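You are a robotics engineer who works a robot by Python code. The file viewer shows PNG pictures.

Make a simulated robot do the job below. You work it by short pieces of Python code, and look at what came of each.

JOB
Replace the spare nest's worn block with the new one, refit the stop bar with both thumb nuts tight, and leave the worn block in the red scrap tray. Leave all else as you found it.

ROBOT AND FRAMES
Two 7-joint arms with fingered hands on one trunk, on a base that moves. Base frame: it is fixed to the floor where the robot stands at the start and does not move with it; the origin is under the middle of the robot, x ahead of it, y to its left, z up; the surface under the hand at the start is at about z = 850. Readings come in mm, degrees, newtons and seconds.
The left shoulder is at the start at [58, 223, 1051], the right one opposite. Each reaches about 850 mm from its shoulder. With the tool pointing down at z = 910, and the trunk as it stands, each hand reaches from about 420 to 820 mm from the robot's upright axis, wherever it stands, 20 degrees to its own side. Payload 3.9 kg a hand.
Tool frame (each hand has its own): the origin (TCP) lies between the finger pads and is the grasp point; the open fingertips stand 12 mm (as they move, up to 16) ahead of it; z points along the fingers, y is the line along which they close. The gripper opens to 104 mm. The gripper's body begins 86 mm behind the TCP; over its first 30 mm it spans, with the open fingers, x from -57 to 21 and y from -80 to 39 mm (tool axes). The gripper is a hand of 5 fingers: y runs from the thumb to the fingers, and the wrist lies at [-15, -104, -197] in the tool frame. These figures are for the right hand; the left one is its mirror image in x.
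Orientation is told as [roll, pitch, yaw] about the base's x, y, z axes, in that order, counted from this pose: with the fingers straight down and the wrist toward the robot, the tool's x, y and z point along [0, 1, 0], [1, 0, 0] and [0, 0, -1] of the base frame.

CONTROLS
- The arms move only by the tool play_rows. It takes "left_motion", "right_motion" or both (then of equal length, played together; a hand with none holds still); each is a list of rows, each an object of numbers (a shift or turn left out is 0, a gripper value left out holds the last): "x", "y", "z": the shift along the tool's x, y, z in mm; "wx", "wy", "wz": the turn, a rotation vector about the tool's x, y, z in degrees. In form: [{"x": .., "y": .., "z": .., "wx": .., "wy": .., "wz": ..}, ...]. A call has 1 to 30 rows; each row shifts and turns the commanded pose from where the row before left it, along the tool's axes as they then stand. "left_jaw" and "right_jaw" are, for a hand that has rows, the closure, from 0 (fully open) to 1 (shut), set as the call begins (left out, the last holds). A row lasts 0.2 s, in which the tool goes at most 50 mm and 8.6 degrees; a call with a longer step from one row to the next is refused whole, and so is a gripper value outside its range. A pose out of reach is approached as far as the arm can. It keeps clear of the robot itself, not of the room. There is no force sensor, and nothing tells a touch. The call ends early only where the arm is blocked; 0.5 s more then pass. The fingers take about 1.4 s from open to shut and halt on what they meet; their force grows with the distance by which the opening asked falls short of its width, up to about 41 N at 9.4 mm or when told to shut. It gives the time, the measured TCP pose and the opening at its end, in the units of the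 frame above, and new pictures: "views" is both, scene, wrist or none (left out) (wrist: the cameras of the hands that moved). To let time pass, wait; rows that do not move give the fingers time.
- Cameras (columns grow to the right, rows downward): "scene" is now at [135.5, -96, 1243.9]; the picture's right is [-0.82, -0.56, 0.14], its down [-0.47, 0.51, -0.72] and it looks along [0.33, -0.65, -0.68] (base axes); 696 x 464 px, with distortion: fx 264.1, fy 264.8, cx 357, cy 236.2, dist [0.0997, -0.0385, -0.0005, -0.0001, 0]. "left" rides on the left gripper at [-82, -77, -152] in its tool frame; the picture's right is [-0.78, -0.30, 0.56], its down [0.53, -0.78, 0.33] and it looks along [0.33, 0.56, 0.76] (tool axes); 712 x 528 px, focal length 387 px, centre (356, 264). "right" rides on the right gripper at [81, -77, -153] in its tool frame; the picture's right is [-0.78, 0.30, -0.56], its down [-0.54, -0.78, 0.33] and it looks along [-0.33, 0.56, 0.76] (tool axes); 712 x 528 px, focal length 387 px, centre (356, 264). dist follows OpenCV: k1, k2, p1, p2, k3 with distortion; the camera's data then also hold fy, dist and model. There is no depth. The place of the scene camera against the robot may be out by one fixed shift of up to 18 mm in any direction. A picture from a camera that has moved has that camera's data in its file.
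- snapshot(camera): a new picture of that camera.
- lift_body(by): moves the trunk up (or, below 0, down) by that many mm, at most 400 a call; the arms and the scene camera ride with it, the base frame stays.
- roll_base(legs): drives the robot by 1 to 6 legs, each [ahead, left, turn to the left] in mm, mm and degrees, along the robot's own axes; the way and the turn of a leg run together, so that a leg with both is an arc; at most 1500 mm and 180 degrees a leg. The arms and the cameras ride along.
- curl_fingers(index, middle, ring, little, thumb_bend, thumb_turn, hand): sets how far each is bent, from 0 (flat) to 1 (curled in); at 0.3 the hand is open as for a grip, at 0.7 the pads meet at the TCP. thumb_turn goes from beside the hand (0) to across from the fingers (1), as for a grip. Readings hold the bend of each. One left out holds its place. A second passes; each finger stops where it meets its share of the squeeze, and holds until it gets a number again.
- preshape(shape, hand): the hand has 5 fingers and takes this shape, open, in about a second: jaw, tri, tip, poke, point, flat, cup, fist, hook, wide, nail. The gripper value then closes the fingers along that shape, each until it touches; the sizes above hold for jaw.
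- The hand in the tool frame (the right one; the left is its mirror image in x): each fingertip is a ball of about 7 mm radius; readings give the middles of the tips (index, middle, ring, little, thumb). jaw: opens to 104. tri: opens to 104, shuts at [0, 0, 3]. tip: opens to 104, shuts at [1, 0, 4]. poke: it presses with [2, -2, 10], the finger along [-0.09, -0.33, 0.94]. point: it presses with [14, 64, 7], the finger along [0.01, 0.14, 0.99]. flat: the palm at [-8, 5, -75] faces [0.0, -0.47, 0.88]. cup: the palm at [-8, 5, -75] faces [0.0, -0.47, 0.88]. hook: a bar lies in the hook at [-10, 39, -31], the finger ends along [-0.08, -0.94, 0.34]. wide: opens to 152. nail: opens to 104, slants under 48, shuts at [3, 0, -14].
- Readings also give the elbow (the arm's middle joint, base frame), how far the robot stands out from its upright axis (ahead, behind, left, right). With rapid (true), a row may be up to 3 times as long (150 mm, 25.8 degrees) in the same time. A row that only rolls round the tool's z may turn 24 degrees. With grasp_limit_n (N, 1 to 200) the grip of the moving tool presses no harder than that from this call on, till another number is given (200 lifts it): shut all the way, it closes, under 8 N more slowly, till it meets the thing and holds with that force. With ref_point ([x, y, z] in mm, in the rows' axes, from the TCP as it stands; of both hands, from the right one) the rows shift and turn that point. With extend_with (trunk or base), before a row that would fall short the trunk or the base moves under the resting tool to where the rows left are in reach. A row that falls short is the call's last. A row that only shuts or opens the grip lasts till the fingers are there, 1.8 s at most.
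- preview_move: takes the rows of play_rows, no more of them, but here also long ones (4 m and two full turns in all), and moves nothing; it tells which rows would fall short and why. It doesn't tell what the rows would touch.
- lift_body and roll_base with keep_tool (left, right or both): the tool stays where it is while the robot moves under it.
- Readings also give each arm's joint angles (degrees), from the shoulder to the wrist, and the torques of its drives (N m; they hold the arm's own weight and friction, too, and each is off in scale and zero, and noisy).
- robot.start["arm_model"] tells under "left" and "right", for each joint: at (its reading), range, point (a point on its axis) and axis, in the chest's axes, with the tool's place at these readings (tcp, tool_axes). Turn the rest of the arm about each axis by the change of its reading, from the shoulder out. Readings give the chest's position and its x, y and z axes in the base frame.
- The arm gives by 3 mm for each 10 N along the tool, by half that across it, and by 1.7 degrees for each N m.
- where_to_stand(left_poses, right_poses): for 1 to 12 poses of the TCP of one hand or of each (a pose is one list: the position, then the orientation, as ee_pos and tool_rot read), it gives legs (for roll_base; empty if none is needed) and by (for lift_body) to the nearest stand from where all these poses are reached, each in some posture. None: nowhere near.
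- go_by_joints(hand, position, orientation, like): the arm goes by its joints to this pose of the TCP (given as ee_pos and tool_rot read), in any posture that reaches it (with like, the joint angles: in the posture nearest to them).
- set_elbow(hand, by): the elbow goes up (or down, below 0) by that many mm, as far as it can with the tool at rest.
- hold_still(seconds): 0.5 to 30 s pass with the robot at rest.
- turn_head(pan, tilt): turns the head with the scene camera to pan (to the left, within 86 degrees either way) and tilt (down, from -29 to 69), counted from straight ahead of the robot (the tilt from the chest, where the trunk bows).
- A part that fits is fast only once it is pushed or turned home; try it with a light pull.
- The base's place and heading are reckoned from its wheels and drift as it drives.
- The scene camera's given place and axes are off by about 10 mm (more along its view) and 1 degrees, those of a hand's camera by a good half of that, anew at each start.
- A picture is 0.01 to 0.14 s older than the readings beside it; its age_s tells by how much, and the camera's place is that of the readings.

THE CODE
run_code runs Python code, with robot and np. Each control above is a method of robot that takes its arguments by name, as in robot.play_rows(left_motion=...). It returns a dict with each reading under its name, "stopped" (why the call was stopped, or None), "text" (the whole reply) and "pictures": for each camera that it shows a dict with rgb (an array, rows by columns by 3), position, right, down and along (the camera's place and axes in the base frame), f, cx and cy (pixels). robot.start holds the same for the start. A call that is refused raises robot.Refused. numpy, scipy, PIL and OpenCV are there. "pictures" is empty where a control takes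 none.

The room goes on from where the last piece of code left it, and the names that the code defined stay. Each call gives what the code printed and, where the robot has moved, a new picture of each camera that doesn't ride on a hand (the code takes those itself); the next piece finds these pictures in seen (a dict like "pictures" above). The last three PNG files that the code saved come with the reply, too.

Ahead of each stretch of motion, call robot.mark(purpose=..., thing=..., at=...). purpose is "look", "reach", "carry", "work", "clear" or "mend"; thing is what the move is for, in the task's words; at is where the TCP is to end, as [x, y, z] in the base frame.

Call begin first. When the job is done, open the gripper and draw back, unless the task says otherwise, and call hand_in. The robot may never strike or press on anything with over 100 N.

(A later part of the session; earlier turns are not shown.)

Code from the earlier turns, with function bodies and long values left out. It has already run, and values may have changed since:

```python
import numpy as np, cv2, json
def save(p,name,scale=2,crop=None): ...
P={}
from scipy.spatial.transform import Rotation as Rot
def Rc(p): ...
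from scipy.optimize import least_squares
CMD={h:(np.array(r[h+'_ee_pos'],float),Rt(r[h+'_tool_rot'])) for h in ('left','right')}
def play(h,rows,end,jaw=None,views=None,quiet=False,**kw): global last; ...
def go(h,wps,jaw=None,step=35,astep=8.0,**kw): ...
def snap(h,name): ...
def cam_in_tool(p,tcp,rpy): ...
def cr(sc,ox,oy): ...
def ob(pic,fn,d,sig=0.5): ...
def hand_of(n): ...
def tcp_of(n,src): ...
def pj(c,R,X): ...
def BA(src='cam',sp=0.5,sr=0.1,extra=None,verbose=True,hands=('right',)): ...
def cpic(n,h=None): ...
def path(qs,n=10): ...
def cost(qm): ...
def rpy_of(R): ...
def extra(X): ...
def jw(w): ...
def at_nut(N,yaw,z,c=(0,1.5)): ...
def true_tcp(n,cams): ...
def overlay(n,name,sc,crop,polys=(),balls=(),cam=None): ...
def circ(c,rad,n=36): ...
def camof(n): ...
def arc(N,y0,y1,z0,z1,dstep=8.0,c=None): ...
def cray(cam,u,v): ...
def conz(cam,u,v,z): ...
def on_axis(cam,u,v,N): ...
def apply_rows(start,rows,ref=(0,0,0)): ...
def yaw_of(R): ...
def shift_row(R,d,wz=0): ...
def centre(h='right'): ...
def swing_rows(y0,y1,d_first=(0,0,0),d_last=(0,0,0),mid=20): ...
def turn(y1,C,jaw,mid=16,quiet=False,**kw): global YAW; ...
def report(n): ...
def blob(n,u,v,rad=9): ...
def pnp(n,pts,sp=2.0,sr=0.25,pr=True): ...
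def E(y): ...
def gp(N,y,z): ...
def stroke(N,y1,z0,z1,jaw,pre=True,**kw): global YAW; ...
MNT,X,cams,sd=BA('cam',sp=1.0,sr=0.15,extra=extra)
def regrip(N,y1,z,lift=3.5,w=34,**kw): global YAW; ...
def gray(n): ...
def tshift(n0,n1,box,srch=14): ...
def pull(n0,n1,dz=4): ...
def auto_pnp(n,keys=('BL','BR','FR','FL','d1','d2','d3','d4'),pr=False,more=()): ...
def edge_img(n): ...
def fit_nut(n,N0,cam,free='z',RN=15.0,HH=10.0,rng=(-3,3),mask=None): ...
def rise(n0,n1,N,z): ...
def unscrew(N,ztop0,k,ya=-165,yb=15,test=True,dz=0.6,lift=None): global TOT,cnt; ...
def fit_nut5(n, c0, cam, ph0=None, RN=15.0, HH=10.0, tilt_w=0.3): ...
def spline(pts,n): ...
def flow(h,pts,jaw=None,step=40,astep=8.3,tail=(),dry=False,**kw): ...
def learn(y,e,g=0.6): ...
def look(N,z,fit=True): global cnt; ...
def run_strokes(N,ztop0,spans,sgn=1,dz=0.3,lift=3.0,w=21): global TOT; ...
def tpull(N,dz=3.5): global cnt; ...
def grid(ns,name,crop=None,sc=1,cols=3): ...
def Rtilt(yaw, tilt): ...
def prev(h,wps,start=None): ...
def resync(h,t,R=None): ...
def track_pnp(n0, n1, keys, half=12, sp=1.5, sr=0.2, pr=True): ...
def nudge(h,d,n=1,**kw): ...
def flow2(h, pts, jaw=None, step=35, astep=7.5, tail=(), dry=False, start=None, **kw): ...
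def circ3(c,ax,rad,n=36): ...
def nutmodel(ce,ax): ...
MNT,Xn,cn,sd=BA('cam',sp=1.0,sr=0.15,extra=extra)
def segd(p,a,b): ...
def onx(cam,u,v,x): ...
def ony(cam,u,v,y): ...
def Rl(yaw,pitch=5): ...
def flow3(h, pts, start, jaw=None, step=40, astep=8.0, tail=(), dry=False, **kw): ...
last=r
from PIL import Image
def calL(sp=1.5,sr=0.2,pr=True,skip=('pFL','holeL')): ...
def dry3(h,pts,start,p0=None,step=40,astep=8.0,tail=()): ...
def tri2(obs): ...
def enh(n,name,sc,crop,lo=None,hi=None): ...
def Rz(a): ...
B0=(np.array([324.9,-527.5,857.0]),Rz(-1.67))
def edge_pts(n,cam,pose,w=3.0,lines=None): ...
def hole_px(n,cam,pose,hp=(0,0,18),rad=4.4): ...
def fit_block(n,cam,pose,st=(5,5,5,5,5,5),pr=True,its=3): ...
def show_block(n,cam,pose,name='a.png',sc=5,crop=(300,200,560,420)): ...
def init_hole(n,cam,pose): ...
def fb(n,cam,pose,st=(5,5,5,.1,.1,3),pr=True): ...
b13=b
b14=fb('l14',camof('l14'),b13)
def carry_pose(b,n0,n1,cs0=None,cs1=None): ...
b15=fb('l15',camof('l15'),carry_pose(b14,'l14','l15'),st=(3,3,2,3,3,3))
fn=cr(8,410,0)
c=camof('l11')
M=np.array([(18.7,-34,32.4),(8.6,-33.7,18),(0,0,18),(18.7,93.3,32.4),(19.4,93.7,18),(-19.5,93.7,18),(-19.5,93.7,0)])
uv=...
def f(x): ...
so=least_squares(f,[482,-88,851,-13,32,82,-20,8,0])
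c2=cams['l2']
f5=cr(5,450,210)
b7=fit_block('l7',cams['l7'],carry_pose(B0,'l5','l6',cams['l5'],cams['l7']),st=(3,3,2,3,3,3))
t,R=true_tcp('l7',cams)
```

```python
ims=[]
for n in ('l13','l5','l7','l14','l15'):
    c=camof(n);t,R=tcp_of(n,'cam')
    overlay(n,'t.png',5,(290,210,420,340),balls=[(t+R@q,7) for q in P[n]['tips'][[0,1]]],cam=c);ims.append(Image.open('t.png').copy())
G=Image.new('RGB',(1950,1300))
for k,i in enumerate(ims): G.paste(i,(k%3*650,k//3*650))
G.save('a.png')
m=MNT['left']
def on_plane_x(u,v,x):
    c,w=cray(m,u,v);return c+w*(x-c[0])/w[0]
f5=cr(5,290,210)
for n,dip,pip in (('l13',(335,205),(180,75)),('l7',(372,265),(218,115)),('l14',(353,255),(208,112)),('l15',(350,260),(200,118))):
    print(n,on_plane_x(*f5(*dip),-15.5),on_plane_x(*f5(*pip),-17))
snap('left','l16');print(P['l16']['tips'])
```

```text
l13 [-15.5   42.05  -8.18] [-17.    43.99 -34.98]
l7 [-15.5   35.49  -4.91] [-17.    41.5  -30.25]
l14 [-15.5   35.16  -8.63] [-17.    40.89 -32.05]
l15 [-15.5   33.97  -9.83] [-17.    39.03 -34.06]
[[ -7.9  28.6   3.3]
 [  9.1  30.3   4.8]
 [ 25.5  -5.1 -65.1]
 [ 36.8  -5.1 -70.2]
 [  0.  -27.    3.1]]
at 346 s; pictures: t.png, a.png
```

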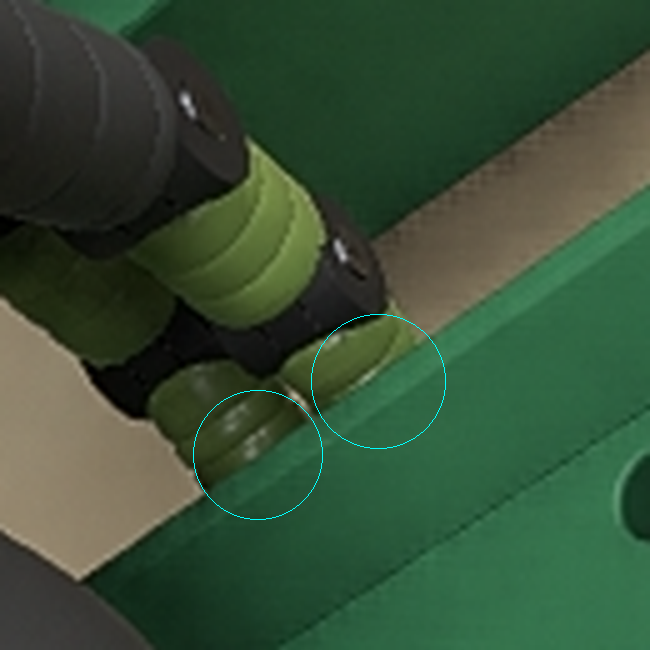

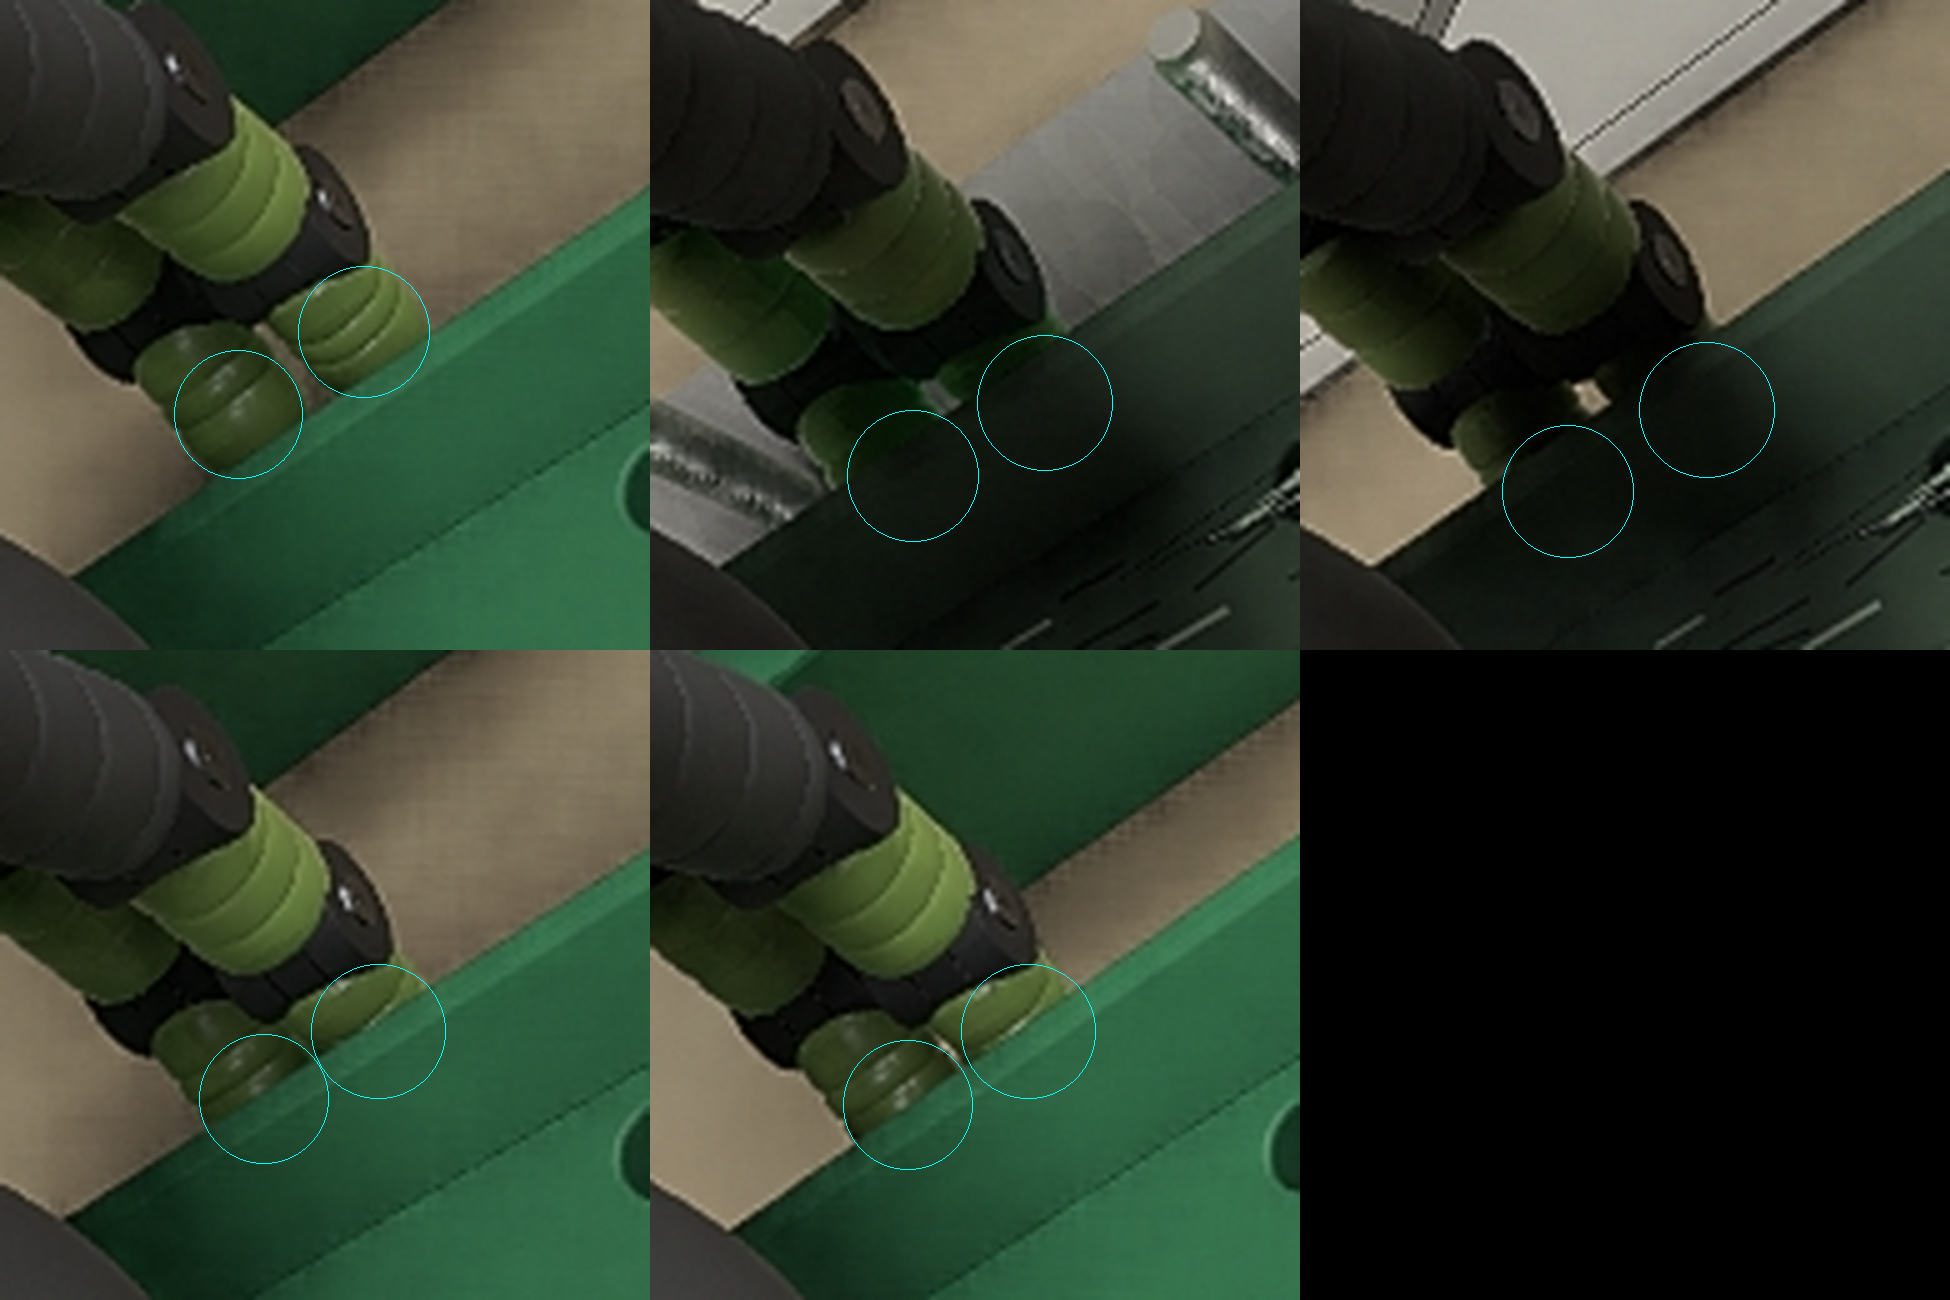

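```python
print(CMD['left'][0])
robot.mark(purpose='mend',thing='new block (fingertips caught on its tongue)',at=[648,150,868])
c0=CMD['left'][0].copy()
r=go('left',[([649,c0[1],874],CMD['left'][1],1),([648,c0[1],866.6],CMD['left'][1],1)])
snap('left','l17');report('l17')
b17=fb('l17',camof('l17'),carry_pose(b15,'l15','l17'),st=(3,3,2,3,3,3));t,R=tcp_of('l17','cam');print('  rel',b17[1].T@(t-b17[0]))
if b17[0][2]<850.3:
    r=nudge('left',[0,0,0],1,jaw=jw(50))
    snap('left','l18');report('l18')
    b18=fb('l18',camof('l18'),(np.r_[b17[0][:2],848.4],Rz(-91)),st=(3,3,2,.1,.1,3));t,R=tcp_of('l18','cam');print('  rel',b18[1].T@(t-b18[0]))
    show_block('l18',camof('l18'),b18)
```

```text
[653.13 150.16 898.23]
t 346.5 left pos [647.  149.4 866.3] rot [  0.2  -5.  -91.1] w 35.8 | err [-1.   -0.76 -0.3 ] [-0.2  -0.2  -0.18] stopped None
    q [  74.6   65.6  -94.4   28.9  144.4  -89.  -113.5] elbow [ 389.   171.1 1134.1]
  cam-cmd [-0.33 -0.87  0.64] rpy [  0.29  -5.02 -91.08] tips [[-9.7, 26.4, 3.7], [7.9, 30.0, 4.8], [-0.2, -28.0, 2.8]]
l17 block [614.74 152.53 849.23] [ -0.25   1.17 -92.37] d [ 1.39  0.23  0.01  0.87  0.78 -1.52] sd [0.33 0.11 0.52 0.67 0.23 0.42] 
    {'ftr': (0.04, 27), 'ftf': (-0.19, 22), 'fb': (0.21, 26), 'ft': (0.08, 17), 'fbot': (-0.13, 16)} hole [0.04 0.31] 0.42
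  rel [ 1.5  32.95 18.19]
t 348.6 left pos [647.1 149.4 866. ] rot [  0.1  -4.9 -91.1] w 51.3 | err [-0.9  -0.76 -0.6 ] [-0.1  -0.1  -0.19] stopped None
    q [  74.7   65.9  -94.5   29.7  144.2  -88.7 -113.1] elbow [ 384.9  172.2 1134.9]
  cam-cmd [-0.52 -0.34 -0.78] rpy [  0.22  -4.88 -91.02] tips [[-9.3, 33.6, 4.5], [8.9, 32.0, 4.2], [0.3, -33.9, 2.8]]
l18 block [615.04 153.36 847.54] [ -0.01  -0.04 -92.07] d [ 1.37  0.32 -0.87 -0.01 -0.04 -1.07] sd [0.15 0.1  0.2  0.1  0.11 0.12] 
    {'ftr': (-0.03, 28), 'ftf': (-0.12, 22), 'fb': (0.29, 26), 'ft': (-0.01, 17), 'fbot': (-0.06, 16)} hole [0.03 0.33] 0.45
  rel [ 2.37 32.55 18.28]
at 349 s; pictures: scene, a.png
```

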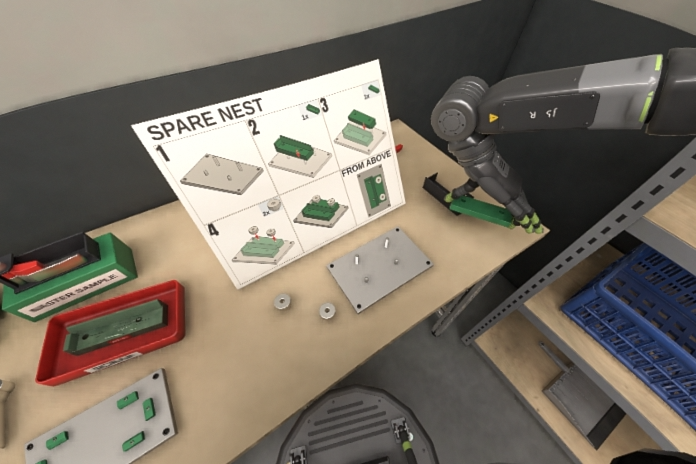

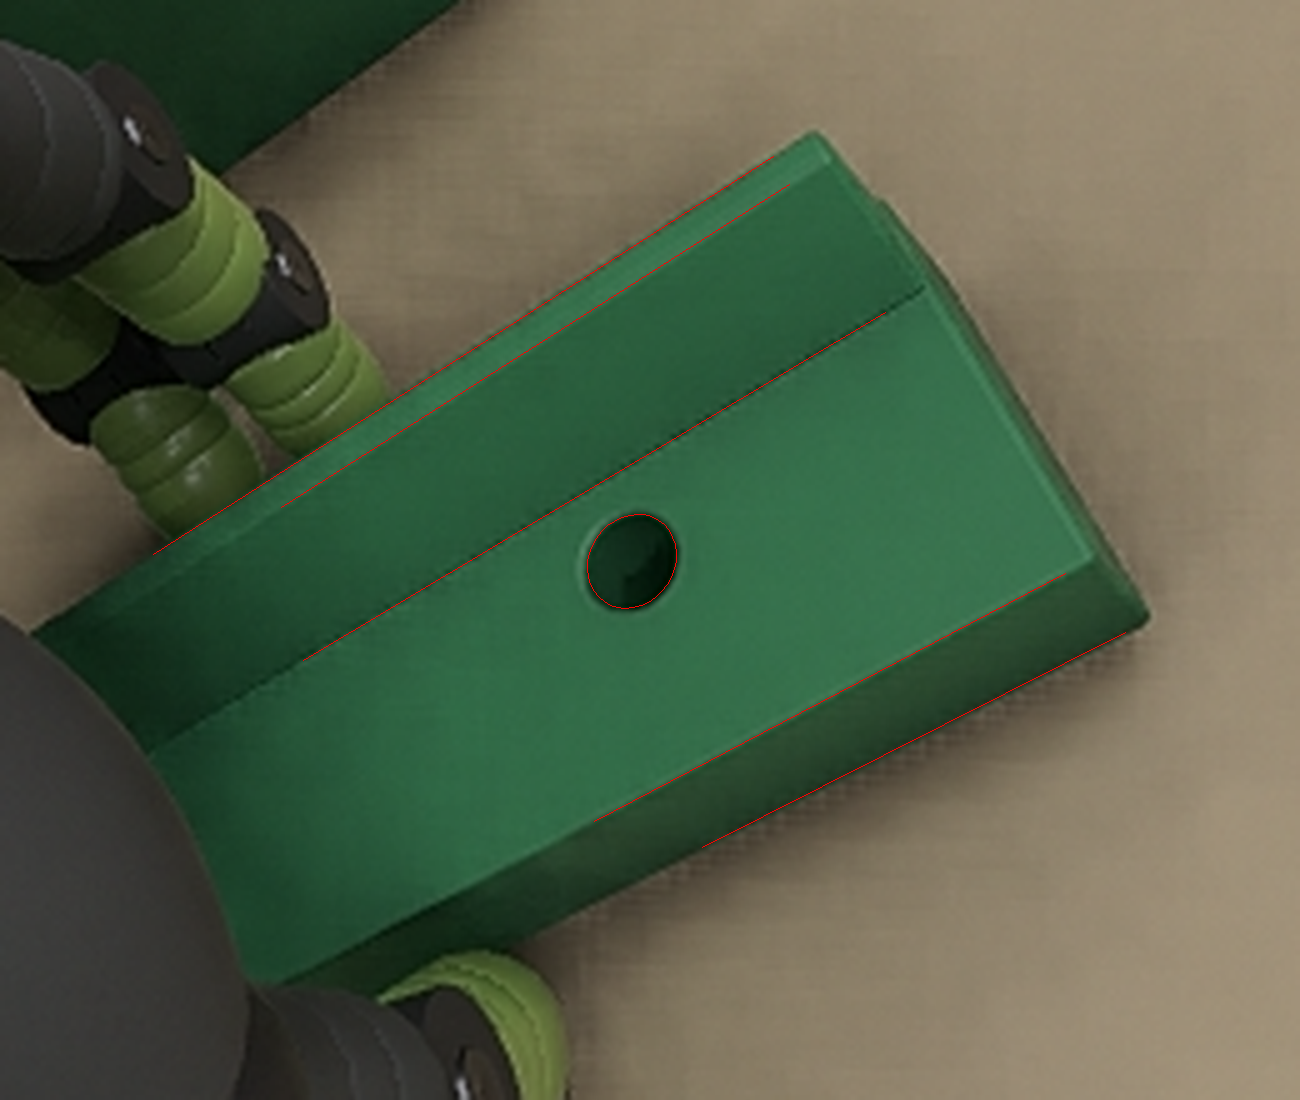

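```python
d=b18[1]@(np.array([-0.7,33,20.5])-b18[1].T@(t-b18[0]));print(d)
r=go('left',[(CMD['left'][0]+d,Rl(-91.9,6.5),1)])
snap('left','l19');report('l19')
b19=fb('l19',camof('l19'),b18,st=(3,3,2,.1,.1,3));t,R=tcp_of('l19','cam');rel=b19[1].T@(t-b19[0]);print('  rel',rel)
print([(b19[1].T@(t+R@q-b19[0])).round(1).tolist() for q in P['l19']['tips'][[0,1,4]]])
if 19.6<rel[2]<21.3:
    r=nudge('left',[0,0,0],1,jaw=jw(29))
    snap('left','l20');report('l20')
    b20=fb('l20',camof('l20'),b19,st=(3,3,2,.5,1,3));t,R=tcp_of('l20','cam');print('  rel',b20[1].T@(t-b20[0]))
    print([(b20[1].T@(t+R@q-b20[0])).round(1).tolist() for q in P['l20']['tips'][[0,1,4]]])
    show_block('l20',camof('l20'),b20)
```

```text
[0.57 3.05 2.22]
t 349.5 left pos [647.3 152.  868.3] rot [  0.   -6.5 -91.9] w 51.3 | err [-1.27 -1.22 -0.52] [ 0. -0.  0.] stopped None
    q [  73.8   63.2  -93.7   22.9  145.3  -93.  -116. ] elbow [ 397.7  158.5 1129.7]
  cam-cmd [-0.91 -0.28  0.14] rpy [  0.11  -6.44 -91.78] tips [[-9.3, 33.6, 4.5], [8.9, 32.0, 4.2], [0.3, -33.9, 2.8]]
l19 block [615.17 152.96 848.38] [ -0.03  -0.16 -92.14] d [-0.23 -0.19  0.83 -0.01 -0.13 -0.06] sd [0.16 0.11 0.2  0.1  0.24 0.13] 
    {'ftr': (-0.01, 27), 'ftf': (-0.14, 22), 'fb': (0.31, 26), 'ft': (-0.04, 17), 'fbot': (-0.02, 16)} hole [0.05 0.22] 0.45
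  rel [-1.13 32.45 20.6 ]
[[32.8, 23.4, 19.8], [31.1, 41.6, 19.9], [-34.5, 32.5, 14.1]]
t 350.8 left pos [647.5 152.1 868.4] rot [ -0.1  -6.4 -91.9] w 31.2 | err [-1.07 -1.12 -0.42] [ 0.1   0.1  -0.01] stopped None
    q [  73.9   63.1  -93.8   22.8  145.2  -93.1 -116.1] elbow [ 397.7  158.5 1129.7]
  cam-cmd [-0.73 -0.19  0.36] rpy [  0.07  -6.36 -91.79] tips [[-7.7, 25.1, 3.6], [9.5, 24.7, 2.5], [-0.1, -24.1, 3.3]]
l20 block [615.34 151.95 848.88] [ -0.16  -1.14 -92.04] d [ 0.   -0.14  0.42 -0.13 -0.97  0.09] sd [0.26 0.1  0.36 0.43 0.24 0.3 ] 
    {'ftr': (-0.06, 28), 'ftf': (-0.11, 22), 'fb': (0.29, 26), 'ft': (0.02, 17), 'fbot': (-0.15, 16)} hole [0.03 0.47] 0.49
  rel [-1.83 32.38 20.42]
[[23.5, 24.8, 19.1], [23.0, 42.0, 20.2], [-25.5, 32.2, 14.9]]
at 351 s; pictures: scene, a.png
```

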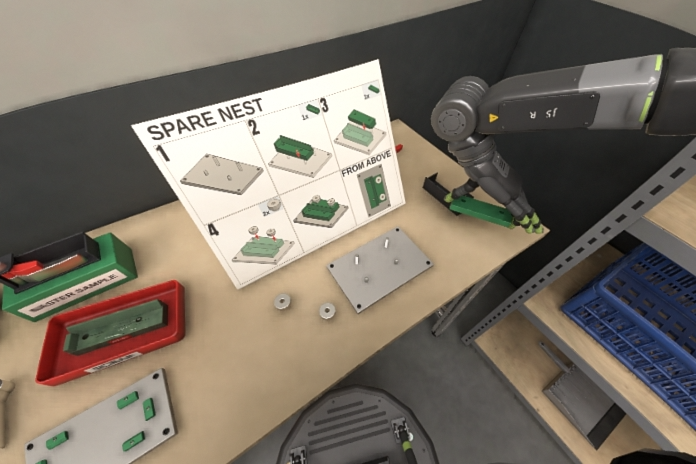

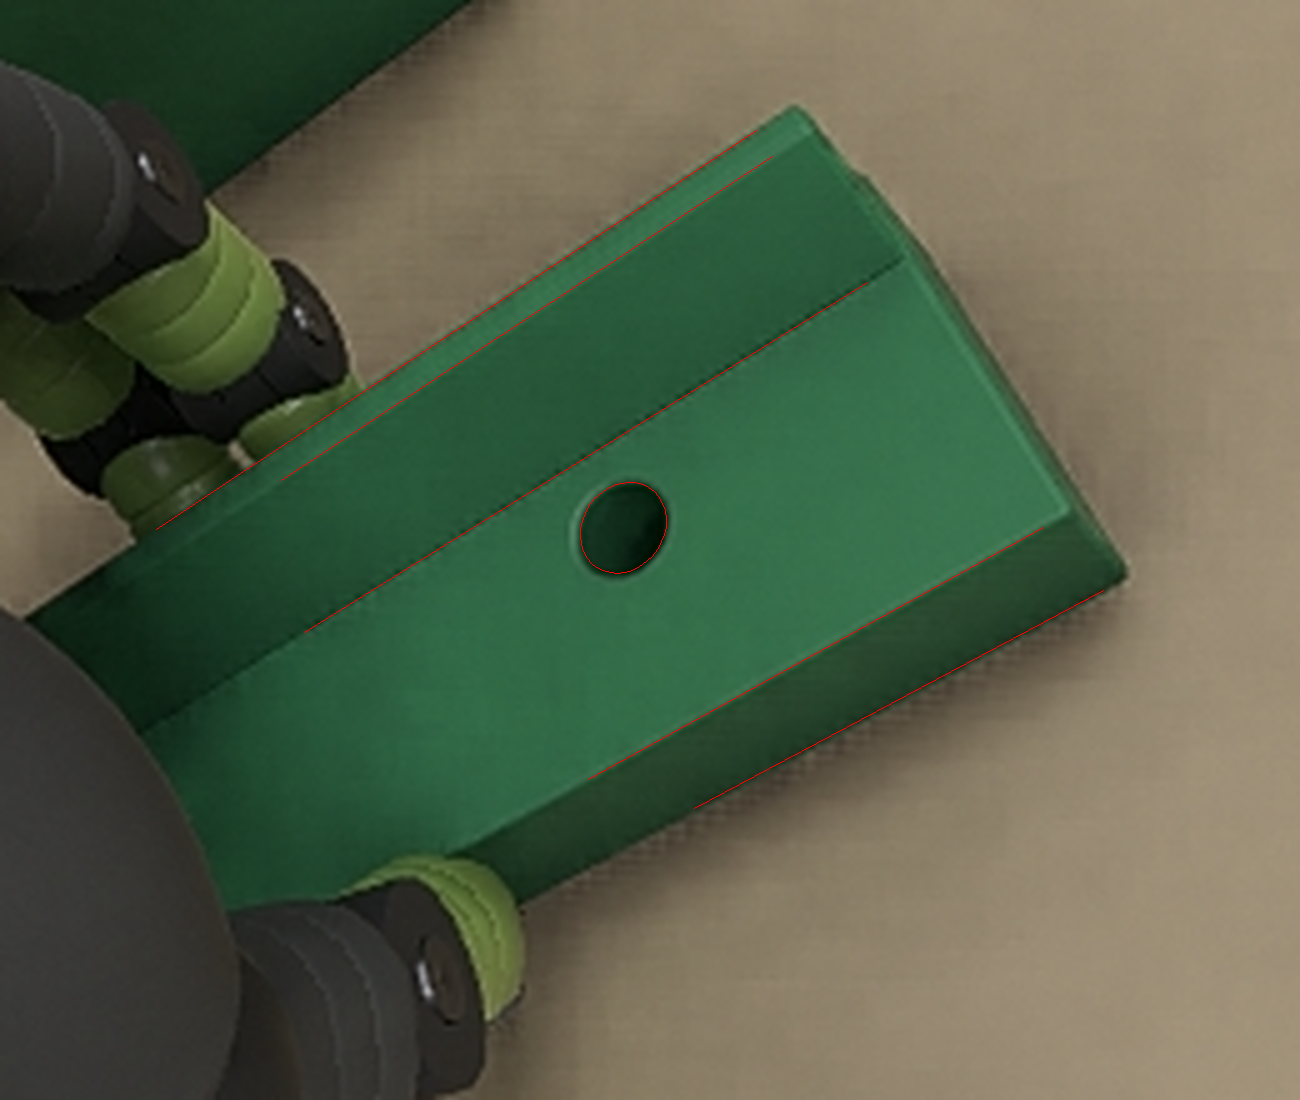

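```python
robot.mark(purpose='carry',thing='new block to the spare nest',at=[324.5,-495,877.5])
r=go('left',[(CMD['left'][0]+[0,0,10],CMD['left'][1],1),(CMD['left'][0]+[-5,0,32],CMD['left'][1],1)])
snap('left','l21');report('l21')
b21=fb('l21',camof('l21'),carry_pose(b20,'l20','l21'),st=(3,3,2,3,3,3));t,R=tcp_of('l21','cam');rel=b21[1].T@(t-b21[0]);print('  rel',rel)
print([(b21[1].T@(t+R@q-b21[0])).round(1).tolist() for q in P['l21']['tips'][[0,1,4]]])
pth=[[615,156,924,-89,6],[553,148,930,-76,3],[512,68,930,-48,-1],[497,-20,930,-22,-4],[474,-105,930,-13,-7],[430,-200,930,-8,-10],[392,-305,930,-5,-3],[350,-405,928,-2,3],[326,-488,920,-1.7,6.5]]
rows,end,q=dry3('left',pth,(-91.9,6.5),step=44)
print(len(rows),robot.preview_move(left_motion=rows)['text'].split('\n')[0])
```

```text
t 351.8 left pos [643.3 152.7 900.4] rot [ -0.1  -6.4 -91.9] w 33.0 | err [-0.27 -0.52 -0.42] [ 0.1   0.1  -0.01] stopped None
    q [  78.6   68.8  -93.1   32.9  141.8  -91.8 -110.5] elbow [ 378.3  182.7 1148.9]
  cam-cmd [-1.16 -0.91 -0.82] rpy [ -0.03  -6.35 -91.82] tips [[-8.0, 24.3, 3.8], [9.6, 24.1, 2.7], [0.6, -24.2, 3.0]]
l21 block [609.77 151.96 879.44] [ -0.51  -2.   -92.58] d [ 0.77  0.17 -0.46 -0.25 -0.88 -0.5 ] sd [0.35 0.11 0.53 0.69 0.24 0.44] 
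    {'ftr': (-0.04, 28), 'ftf': (-0.07, 22), 'fb': (0.21, 26), 'ft': (0.04, 17), 'fbot': (-0.12, 16)} hole [0.03 0.33] 0.47
  rel [-1.09 32.4  20.9 ]
[[23.5, 24.7, 18.9], [23.0, 42.3, 20.1], [-25.0, 32.7, 16.1]]
27 every row is in reach
at 352 s; pictures: scene
```

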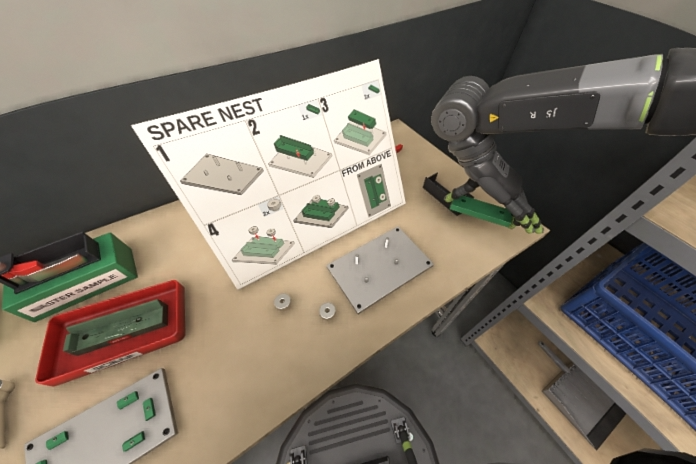

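```python
def inhand(n,b):
    t,R=tcp_of(n,'cam');Rl0=R@Rl(0,0).T   # tool frame turned to look like the base frame at yaw 0
    return Rot.from_matrix(Rl0.T@b[1]).as_euler('xyz',degrees=True).round(2),(b[1].T@(t-b[0])).round(2),[(b[1].T@(t+R@q-b[0])).round(1).tolist() for q in P[n]['tips'][[0,1,4]]]
bb=carry_pose(B0,'l5','l5',cams['l5'],camof('l5'));n0='l5'
for n in ('l5','l6','l7','l8','l9'):
    bb=fit_block(n,camof(n),carry_pose(bb,n0,n),st=(3,3,2,3,3,3),pr=False);bb=fit_block(n,camof(n),bb,st=(3,3,2,3,3,3),pr=False);n0=n;print(n,*inhand(n,bb))
for n,b in (('l19',b19),('l20',b20),('l21',b21)): print(n,*inhand(n,b))
```

```text
l5 [-0.35  4.94  0.01] [-1.3  32.75 19.32] [[24.6, 24.3, 17.5], [25.4, 41.1, 18.7], [-26.9, 33.2, 14.1]]
l6 [-1.75  5.09 -0.03] [-1.25 32.56 19.43] [[23.6, 23.3, 16.8], [23.6, 40.6, 18.0], [-25.3, 32.6, 14.1]]
l7 [-0.71  4.51  0.22] [-1.62 33.03 19.4 ] [[23.1, 23.7, 16.7], [23.6, 41.8, 17.8], [-25.1, 32.9, 14.3]]
l8 [ 0.53  4.38 -0.8 ] [-2.02 32.71 19.92] [[22.9, 23.7, 17.4], [23.1, 41.8, 18.0], [-25.5, 32.0, 14.9]]
l9 [ 0.1   4.94 -0.02] [-2.69 32.77 19.43] [[23.6, 24.9, 17.6], [23.4, 42.2, 18.7], [-25.6, 33.0, 14.9]]
l19 [-0.18  6.28 -0.37] [-1.13 32.45 20.6 ] [[32.8, 23.4, 19.8], [31.1, 41.6, 19.9], [-34.5, 32.5, 14.1]]
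l20 [-0.26  5.22 -0.26] [-1.83 32.38 20.42] [[23.5, 24.8, 19.1], [23.0, 42.0, 20.2], [-25.5, 32.2, 14.9]]
l21 [-0.56  4.35 -0.76] [-1.09 32.4  20.9 ] [[23.5, 24.7, 18.9], [23.0, 42.3, 20.1], [-25.0, 32.7, 16.1]]
at 352 s; pictures: none, as the robot has not moved
```

```python
pth[-1]=[325,-490,916,-1.2,4.3];pth[-2]=[350,-405,928,-2,2]
r=flow3('left',pth,(-91.9,6.5),step=44)
snap('left','l22');report('l22')
tt,RR,used=auto_pnp('l22',pr=True)
b22=fb('l22',cams['l22'],carry_pose(b21,'l21','l22',None,cams['l22']),st=(3,3,2,3,3,3));b22=fit_block('l22',cams['l22'],b22,st=(3,3,2,3,3,3),pr=False)
print('rel',b22[1].T@(tt-b22[0]),[(b22[1].T@(tt+RR@q-b22[0])).round(1).tolist() for q in P['l22']['tips'][[0,1,4]]])
def holes(b): return b[0],b[0]+b[1]@[0,75,0]
print(holes(b22),holes(B0))
save(P['l22'],'a.png',2)
```

```text
t 358.4 left pos [ 323.  -490.3  918. ] rot [-0.1 -4.4 -1.5] w 33.0 | err [-2.  -0.3  2. ] [-0.1  -0.1  -0.31] stopped None
    q [  85.3  -11.8  -98.8   99.6   50.9 -111.5  128.8] elbow [ 403.  -241.5 1141. ]
  cam-cmd [-2.37 -0.19  0.86] rpy [-0.02 -4.36 -1.56] tips [[-8.7, 23.4, 4.0], [8.9, 24.8, 3.9], [-0.7, -24.6, 3.2]]
l22 pnp [ 322.89 -492.06  916.07] [-0.1  -4.38 -1.59] delta [ 0.26 -1.87 -0.79 -0.08 -0.02 -0.04] res [ 0.21 -0.18  0.03  0.07  0.09 -0.28  0.06  0.36  0.11  0.02 -0.32 -0.05]
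['BR', 'FR', 'FL', 'd1', 'd2', 'd3']
l22 block [ 322.39 -525.04  895.59] [-0.93  0.29 -2.17] d [ 0.11  0.24 -0.12 -0.34  0.32  0.19] sd [0.32 0.19 0.49 0.62 0.23 0.4 ] 
    {'ftr': (-0.04, 28), 'ftf': (0.03, 21), 'fb': (0.09, 25), 'ft': (0.01, 17), 'fbot': (-0.01, 16)} hole [0.73 0.06] 0.37
rel [-0.85 32.64 21.01] [[22.9, 24.2, 18.8], [24.1, 41.8, 19.3], [-25.1, 31.8, 15.8]]
(array([ 322.39, -525.05,  895.59]), array([ 325.23, -450.12,  894.36])) (array([ 324.9, -527.5,  857. ]), array([ 327.09, -452.53,  857.  ]))
at 358 s; pictures: scene, a.png
```

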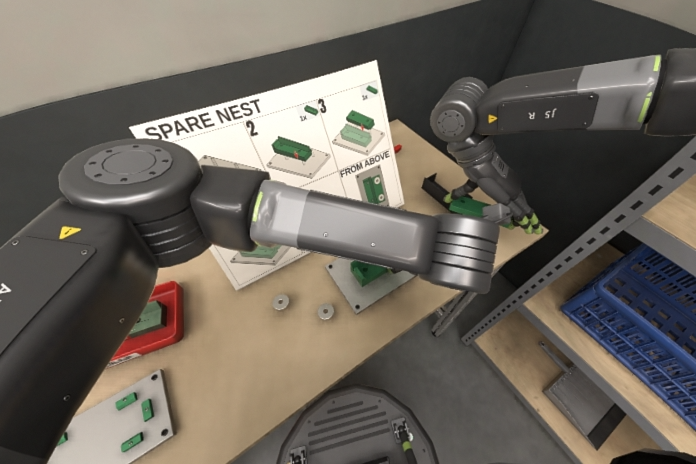

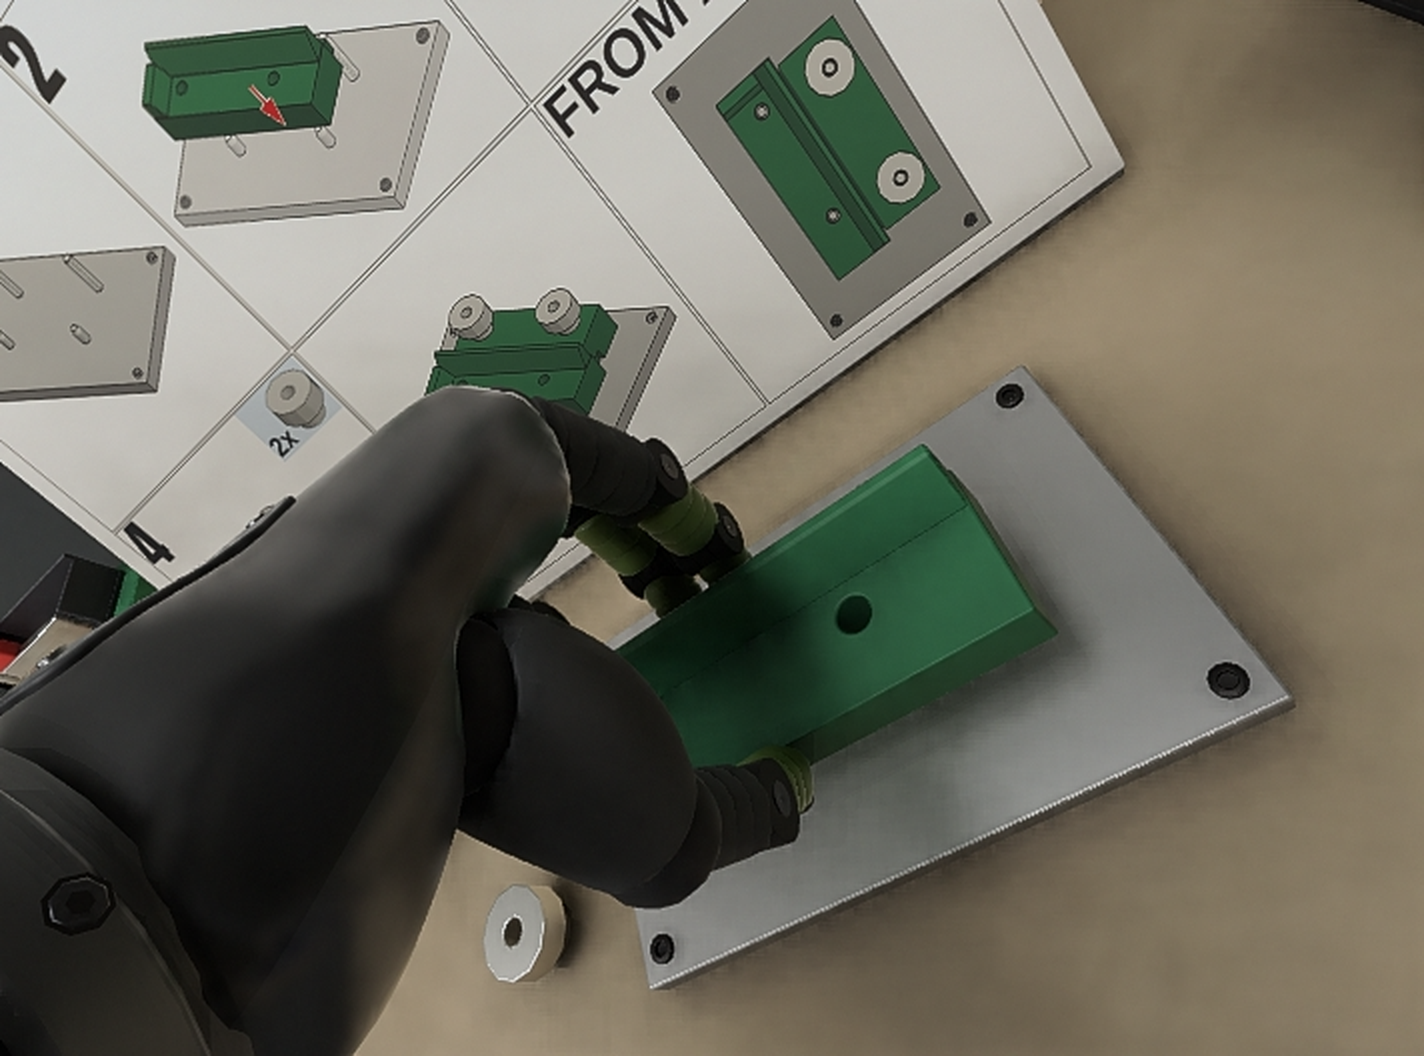

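```python
def aim_block(b,tt,zb,head=-1.65,tgt=(324.95,-527.45)):
    # shift and yaw that bring the block's holes over the dowels with its underside at zb
    dy=head-Rot.from_matrix(b[1]).as_euler('xyz',degrees=True)[2]
    mid=b[0]+b[1]@[0,37.5,0];mid=tt+Rz(dy)@(mid-tt)
    goal=np.r_[tgt,zb]+Rz(head)@[0,37.5,0];return goal-mid,dy
d,dy=aim_block(b22,tt,872.5);print(d,dy)
YL=-1.2+dy
r=go('left',[(CMD['left'][0]+d*[1,1,.5],Rl(YL,4.2),1),(CMD['left'][0]+d,Rl(YL,4.2),1)])
def seeL(n,bprev,nprev):
    snap('left',n);tt,RR,used=auto_pnp(n,pr=False)
    b=fb(n,cams[n],carry_pose(bprev,nprev,n,cams[nprev],cams[n]),st=(3,3,2,3,3,3),pr=False);b=fit_block(n,cams[n],b,st=(3,3,2,3,3,3),pr=True)
    print('tcp',tt,rpy_of(RR),'true-cmd',tt-CMD['left'][0],used,'\nrel',b[1].T@(tt-b[0]),[(b[1].T@(tt+RR@q-b[0])).round(1).tolist() for q in P[n]['tips'][[0,1,4]]])
    print('holes off',holes(b)[0]-holes(B0)[0],holes(b)[1]-holes(B0)[1]);return b,tt
b23,tt=seeL('l23',b22,'l22')
show_block('l23',cams['l23'],b23)
```

```text
[  2.26  -2.39 -22.47] 0.5211544485588222
t 359.3 left pos [ 327.2 -492.2  893.2] rot [ 0.  -4.3 -0.7] w 33.0 | err [-0.06  0.19 -0.33] [-0.   -0.1  -0.02] stopped None
    q [  81.   -11.7  -99.3   97.5   46.5 -111.7  127.4] elbow [ 396.2 -238.5 1117.2]
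l23 block [ 326.79 -527.44  871.92] [-1.16  0.82 -1.57] d [ 0.   -0.03 -0.   -0.01 -0.01 -0.01] sd [0.36 0.11 0.53 0.7  0.25 0.47] 
    {'ftr': (-0.16, 28), 'ftf': (-0.01, 22), 'fb': (0.24, 25), 'ft': (0.02, 17), 'fbot': (-0.11, 15)} hole [0.03 0.42] 0.38
tcp [ 327.17 -493.94  892.24] [-0.   -4.23 -0.82] true-cmd [-0.09 -1.55 -1.29] ['BR', 'FR', 'FL', 'd1', 'd2', 'd3'] 
rel [-0.83 33.08 20.98] [[22.9, 24.7, 18.9], [24.1, 42.3, 19.5], [-25.0, 32.2, 15.6]]
holes off [ 1.89  0.06 14.92] [ 1.74  0.05 13.4 ]
at 359 s; pictures: scene, a.png
```

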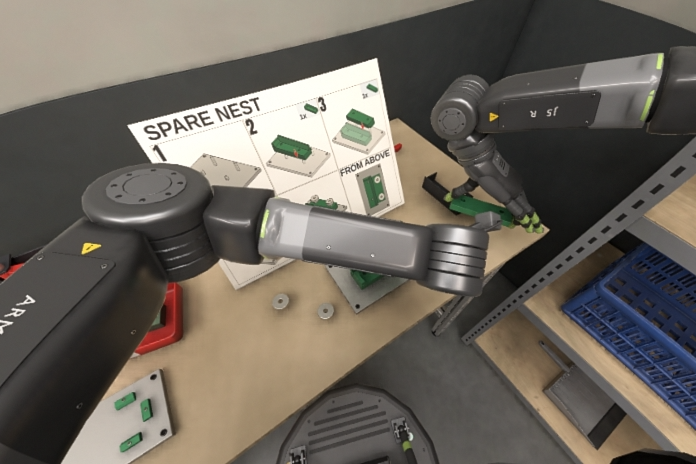

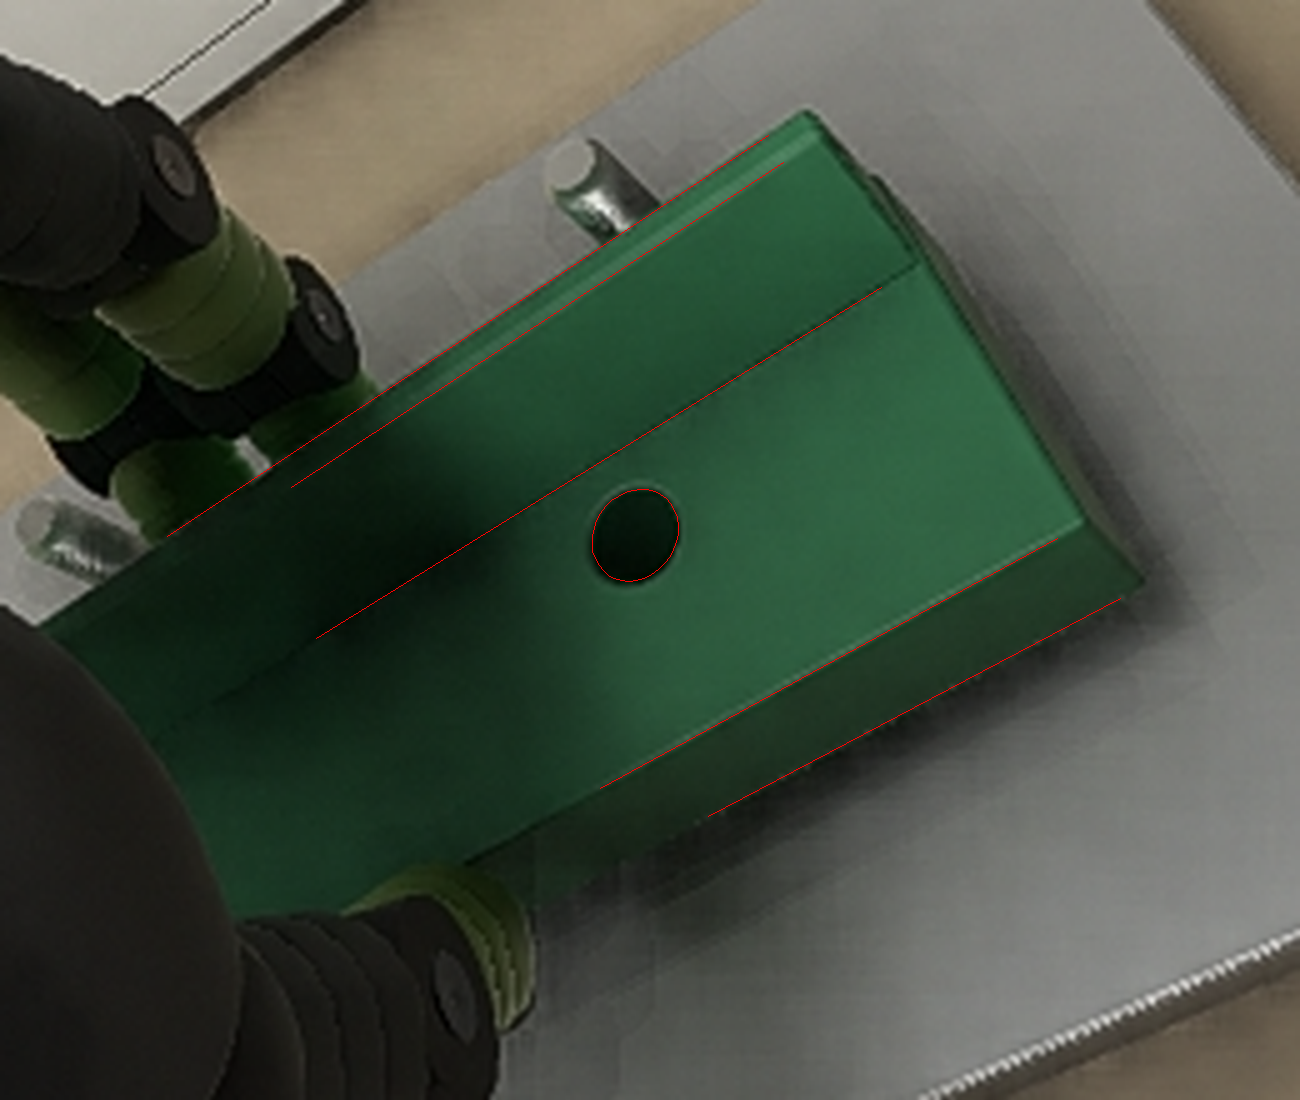

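```python
def RL(yaw,pitch,roll=0): return Rz(yaw)@Rot.from_euler('x',roll,degrees=True).as_matrix()@Rz(-yaw)@Rl(yaw,pitch)
r=go('left',[(CMD['left'][0]+[-1.8,-0.2,-1.2],RL(YL,4.7,0.6),1)])
b24,tt=seeL('l24',b23,'l23')
```

```text
t 359.8 left pos [ 324.6 -494.   894.1] rot [ 0.5 -4.5 -0.6] w 33.0 | err [-0.86 -1.41  1.77] [-0.1   0.2   0.12] stopped None
    q [  79.4  -12.2  -98.4   96.8   44.9 -113.1  126.2] elbow [ 395.  -242.8 1107.2]
l24 block [ 324.22 -528.26  871.42] [-0.45  0.5  -1.34] d [-0.01  0.01  0.01  0.02 -0.01  0.02] sd [0.35 0.11 0.53 0.68 0.25 0.44] 
    {'ftr': (-0.17, 28), 'ftf': (-0.01, 21), 'fb': (0.21, 26), 'ft': (0.0, 17), 'fbot': (-0.14, 16)} hole [0.03 0.41] 0.35
tcp [ 324.46 -495.01  892.04] [ 0.54 -4.49 -0.82] true-cmd [-1.01 -2.42 -0.28] ['BR', 'FR', 'FL', 'd1', 'd2', 'd3'] 
rel [-0.72 33.09 20.88] [[23.0, 24.7, 18.8], [24.2, 42.3, 19.3], [-24.9, 32.2, 15.5]]
holes off [-0.68 -0.76 14.42] [-1.12 -0.75 13.83]
at 360 s; pictures: scene
```

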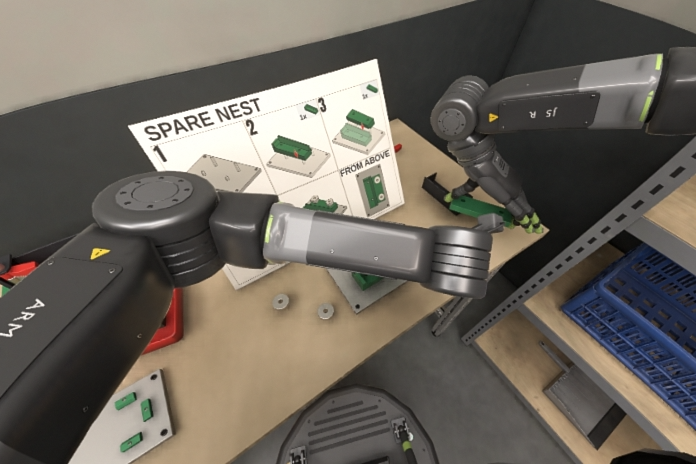

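```python
robot.mark(purpose='work',thing='new block (onto the dowels)',at=[325.3,-494.3,877.5])
r=go('left',[(CMD['left'][0]+[0.6,0.6,-2.5],RL(YL-0.15,4.7,0.6),1),(CMD['left'][0]+[0.6,0.6,-7.5],RL(YL-0.15,4.7,0.6),2)])
b25,tt=seeL('l25',b24,'l24')
show_block('l25',cams['l25'],b25)
```

```text
t 361.5 left pos [ 324.1 -492.5  885.5] rot [ 0.5 -4.6 -0.9] w 33.0 | err [-1.96 -0.51  0.67] [-0.1   0.1  -0.03] stopped None
    q [  77.5  -11.6  -98.4   96.8   42.7 -113.3  125.5] elbow [ 394.5 -236.2 1099. ]
l25 block [ 325.83 -526.93  864.13] [-1.7   0.26 -1.17] d [ 0.21  0.13 -0.41 -0.39 -0.08 -0.18] sd [0.41 0.2  0.61 0.79 0.35 0.53] 
    {'ftr': (-0.18, 28), 'ftf': (0.04, 20), 'fb': (0.15, 24), 'ft': (0.01, 17), 'fbot': (-0.33, 6)} hole [0.85 0.05] 0.37
tcp [ 325.61 -493.48  884.64] [ 0.44 -4.45 -0.87] true-cmd [-0.46 -1.5  -0.18] ['BR', 'FR', 'FL', 'd1', 'd2'] 
rel [-1.   32.81 21.49] [[22.7, 24.3, 19.1], [24.0, 41.9, 20.0], [-25.3, 32.2, 16.3]]
holes off [0.93 0.57 7.13] [0.27 0.55 4.91]
at 362 s; pictures: scene, a.png
```

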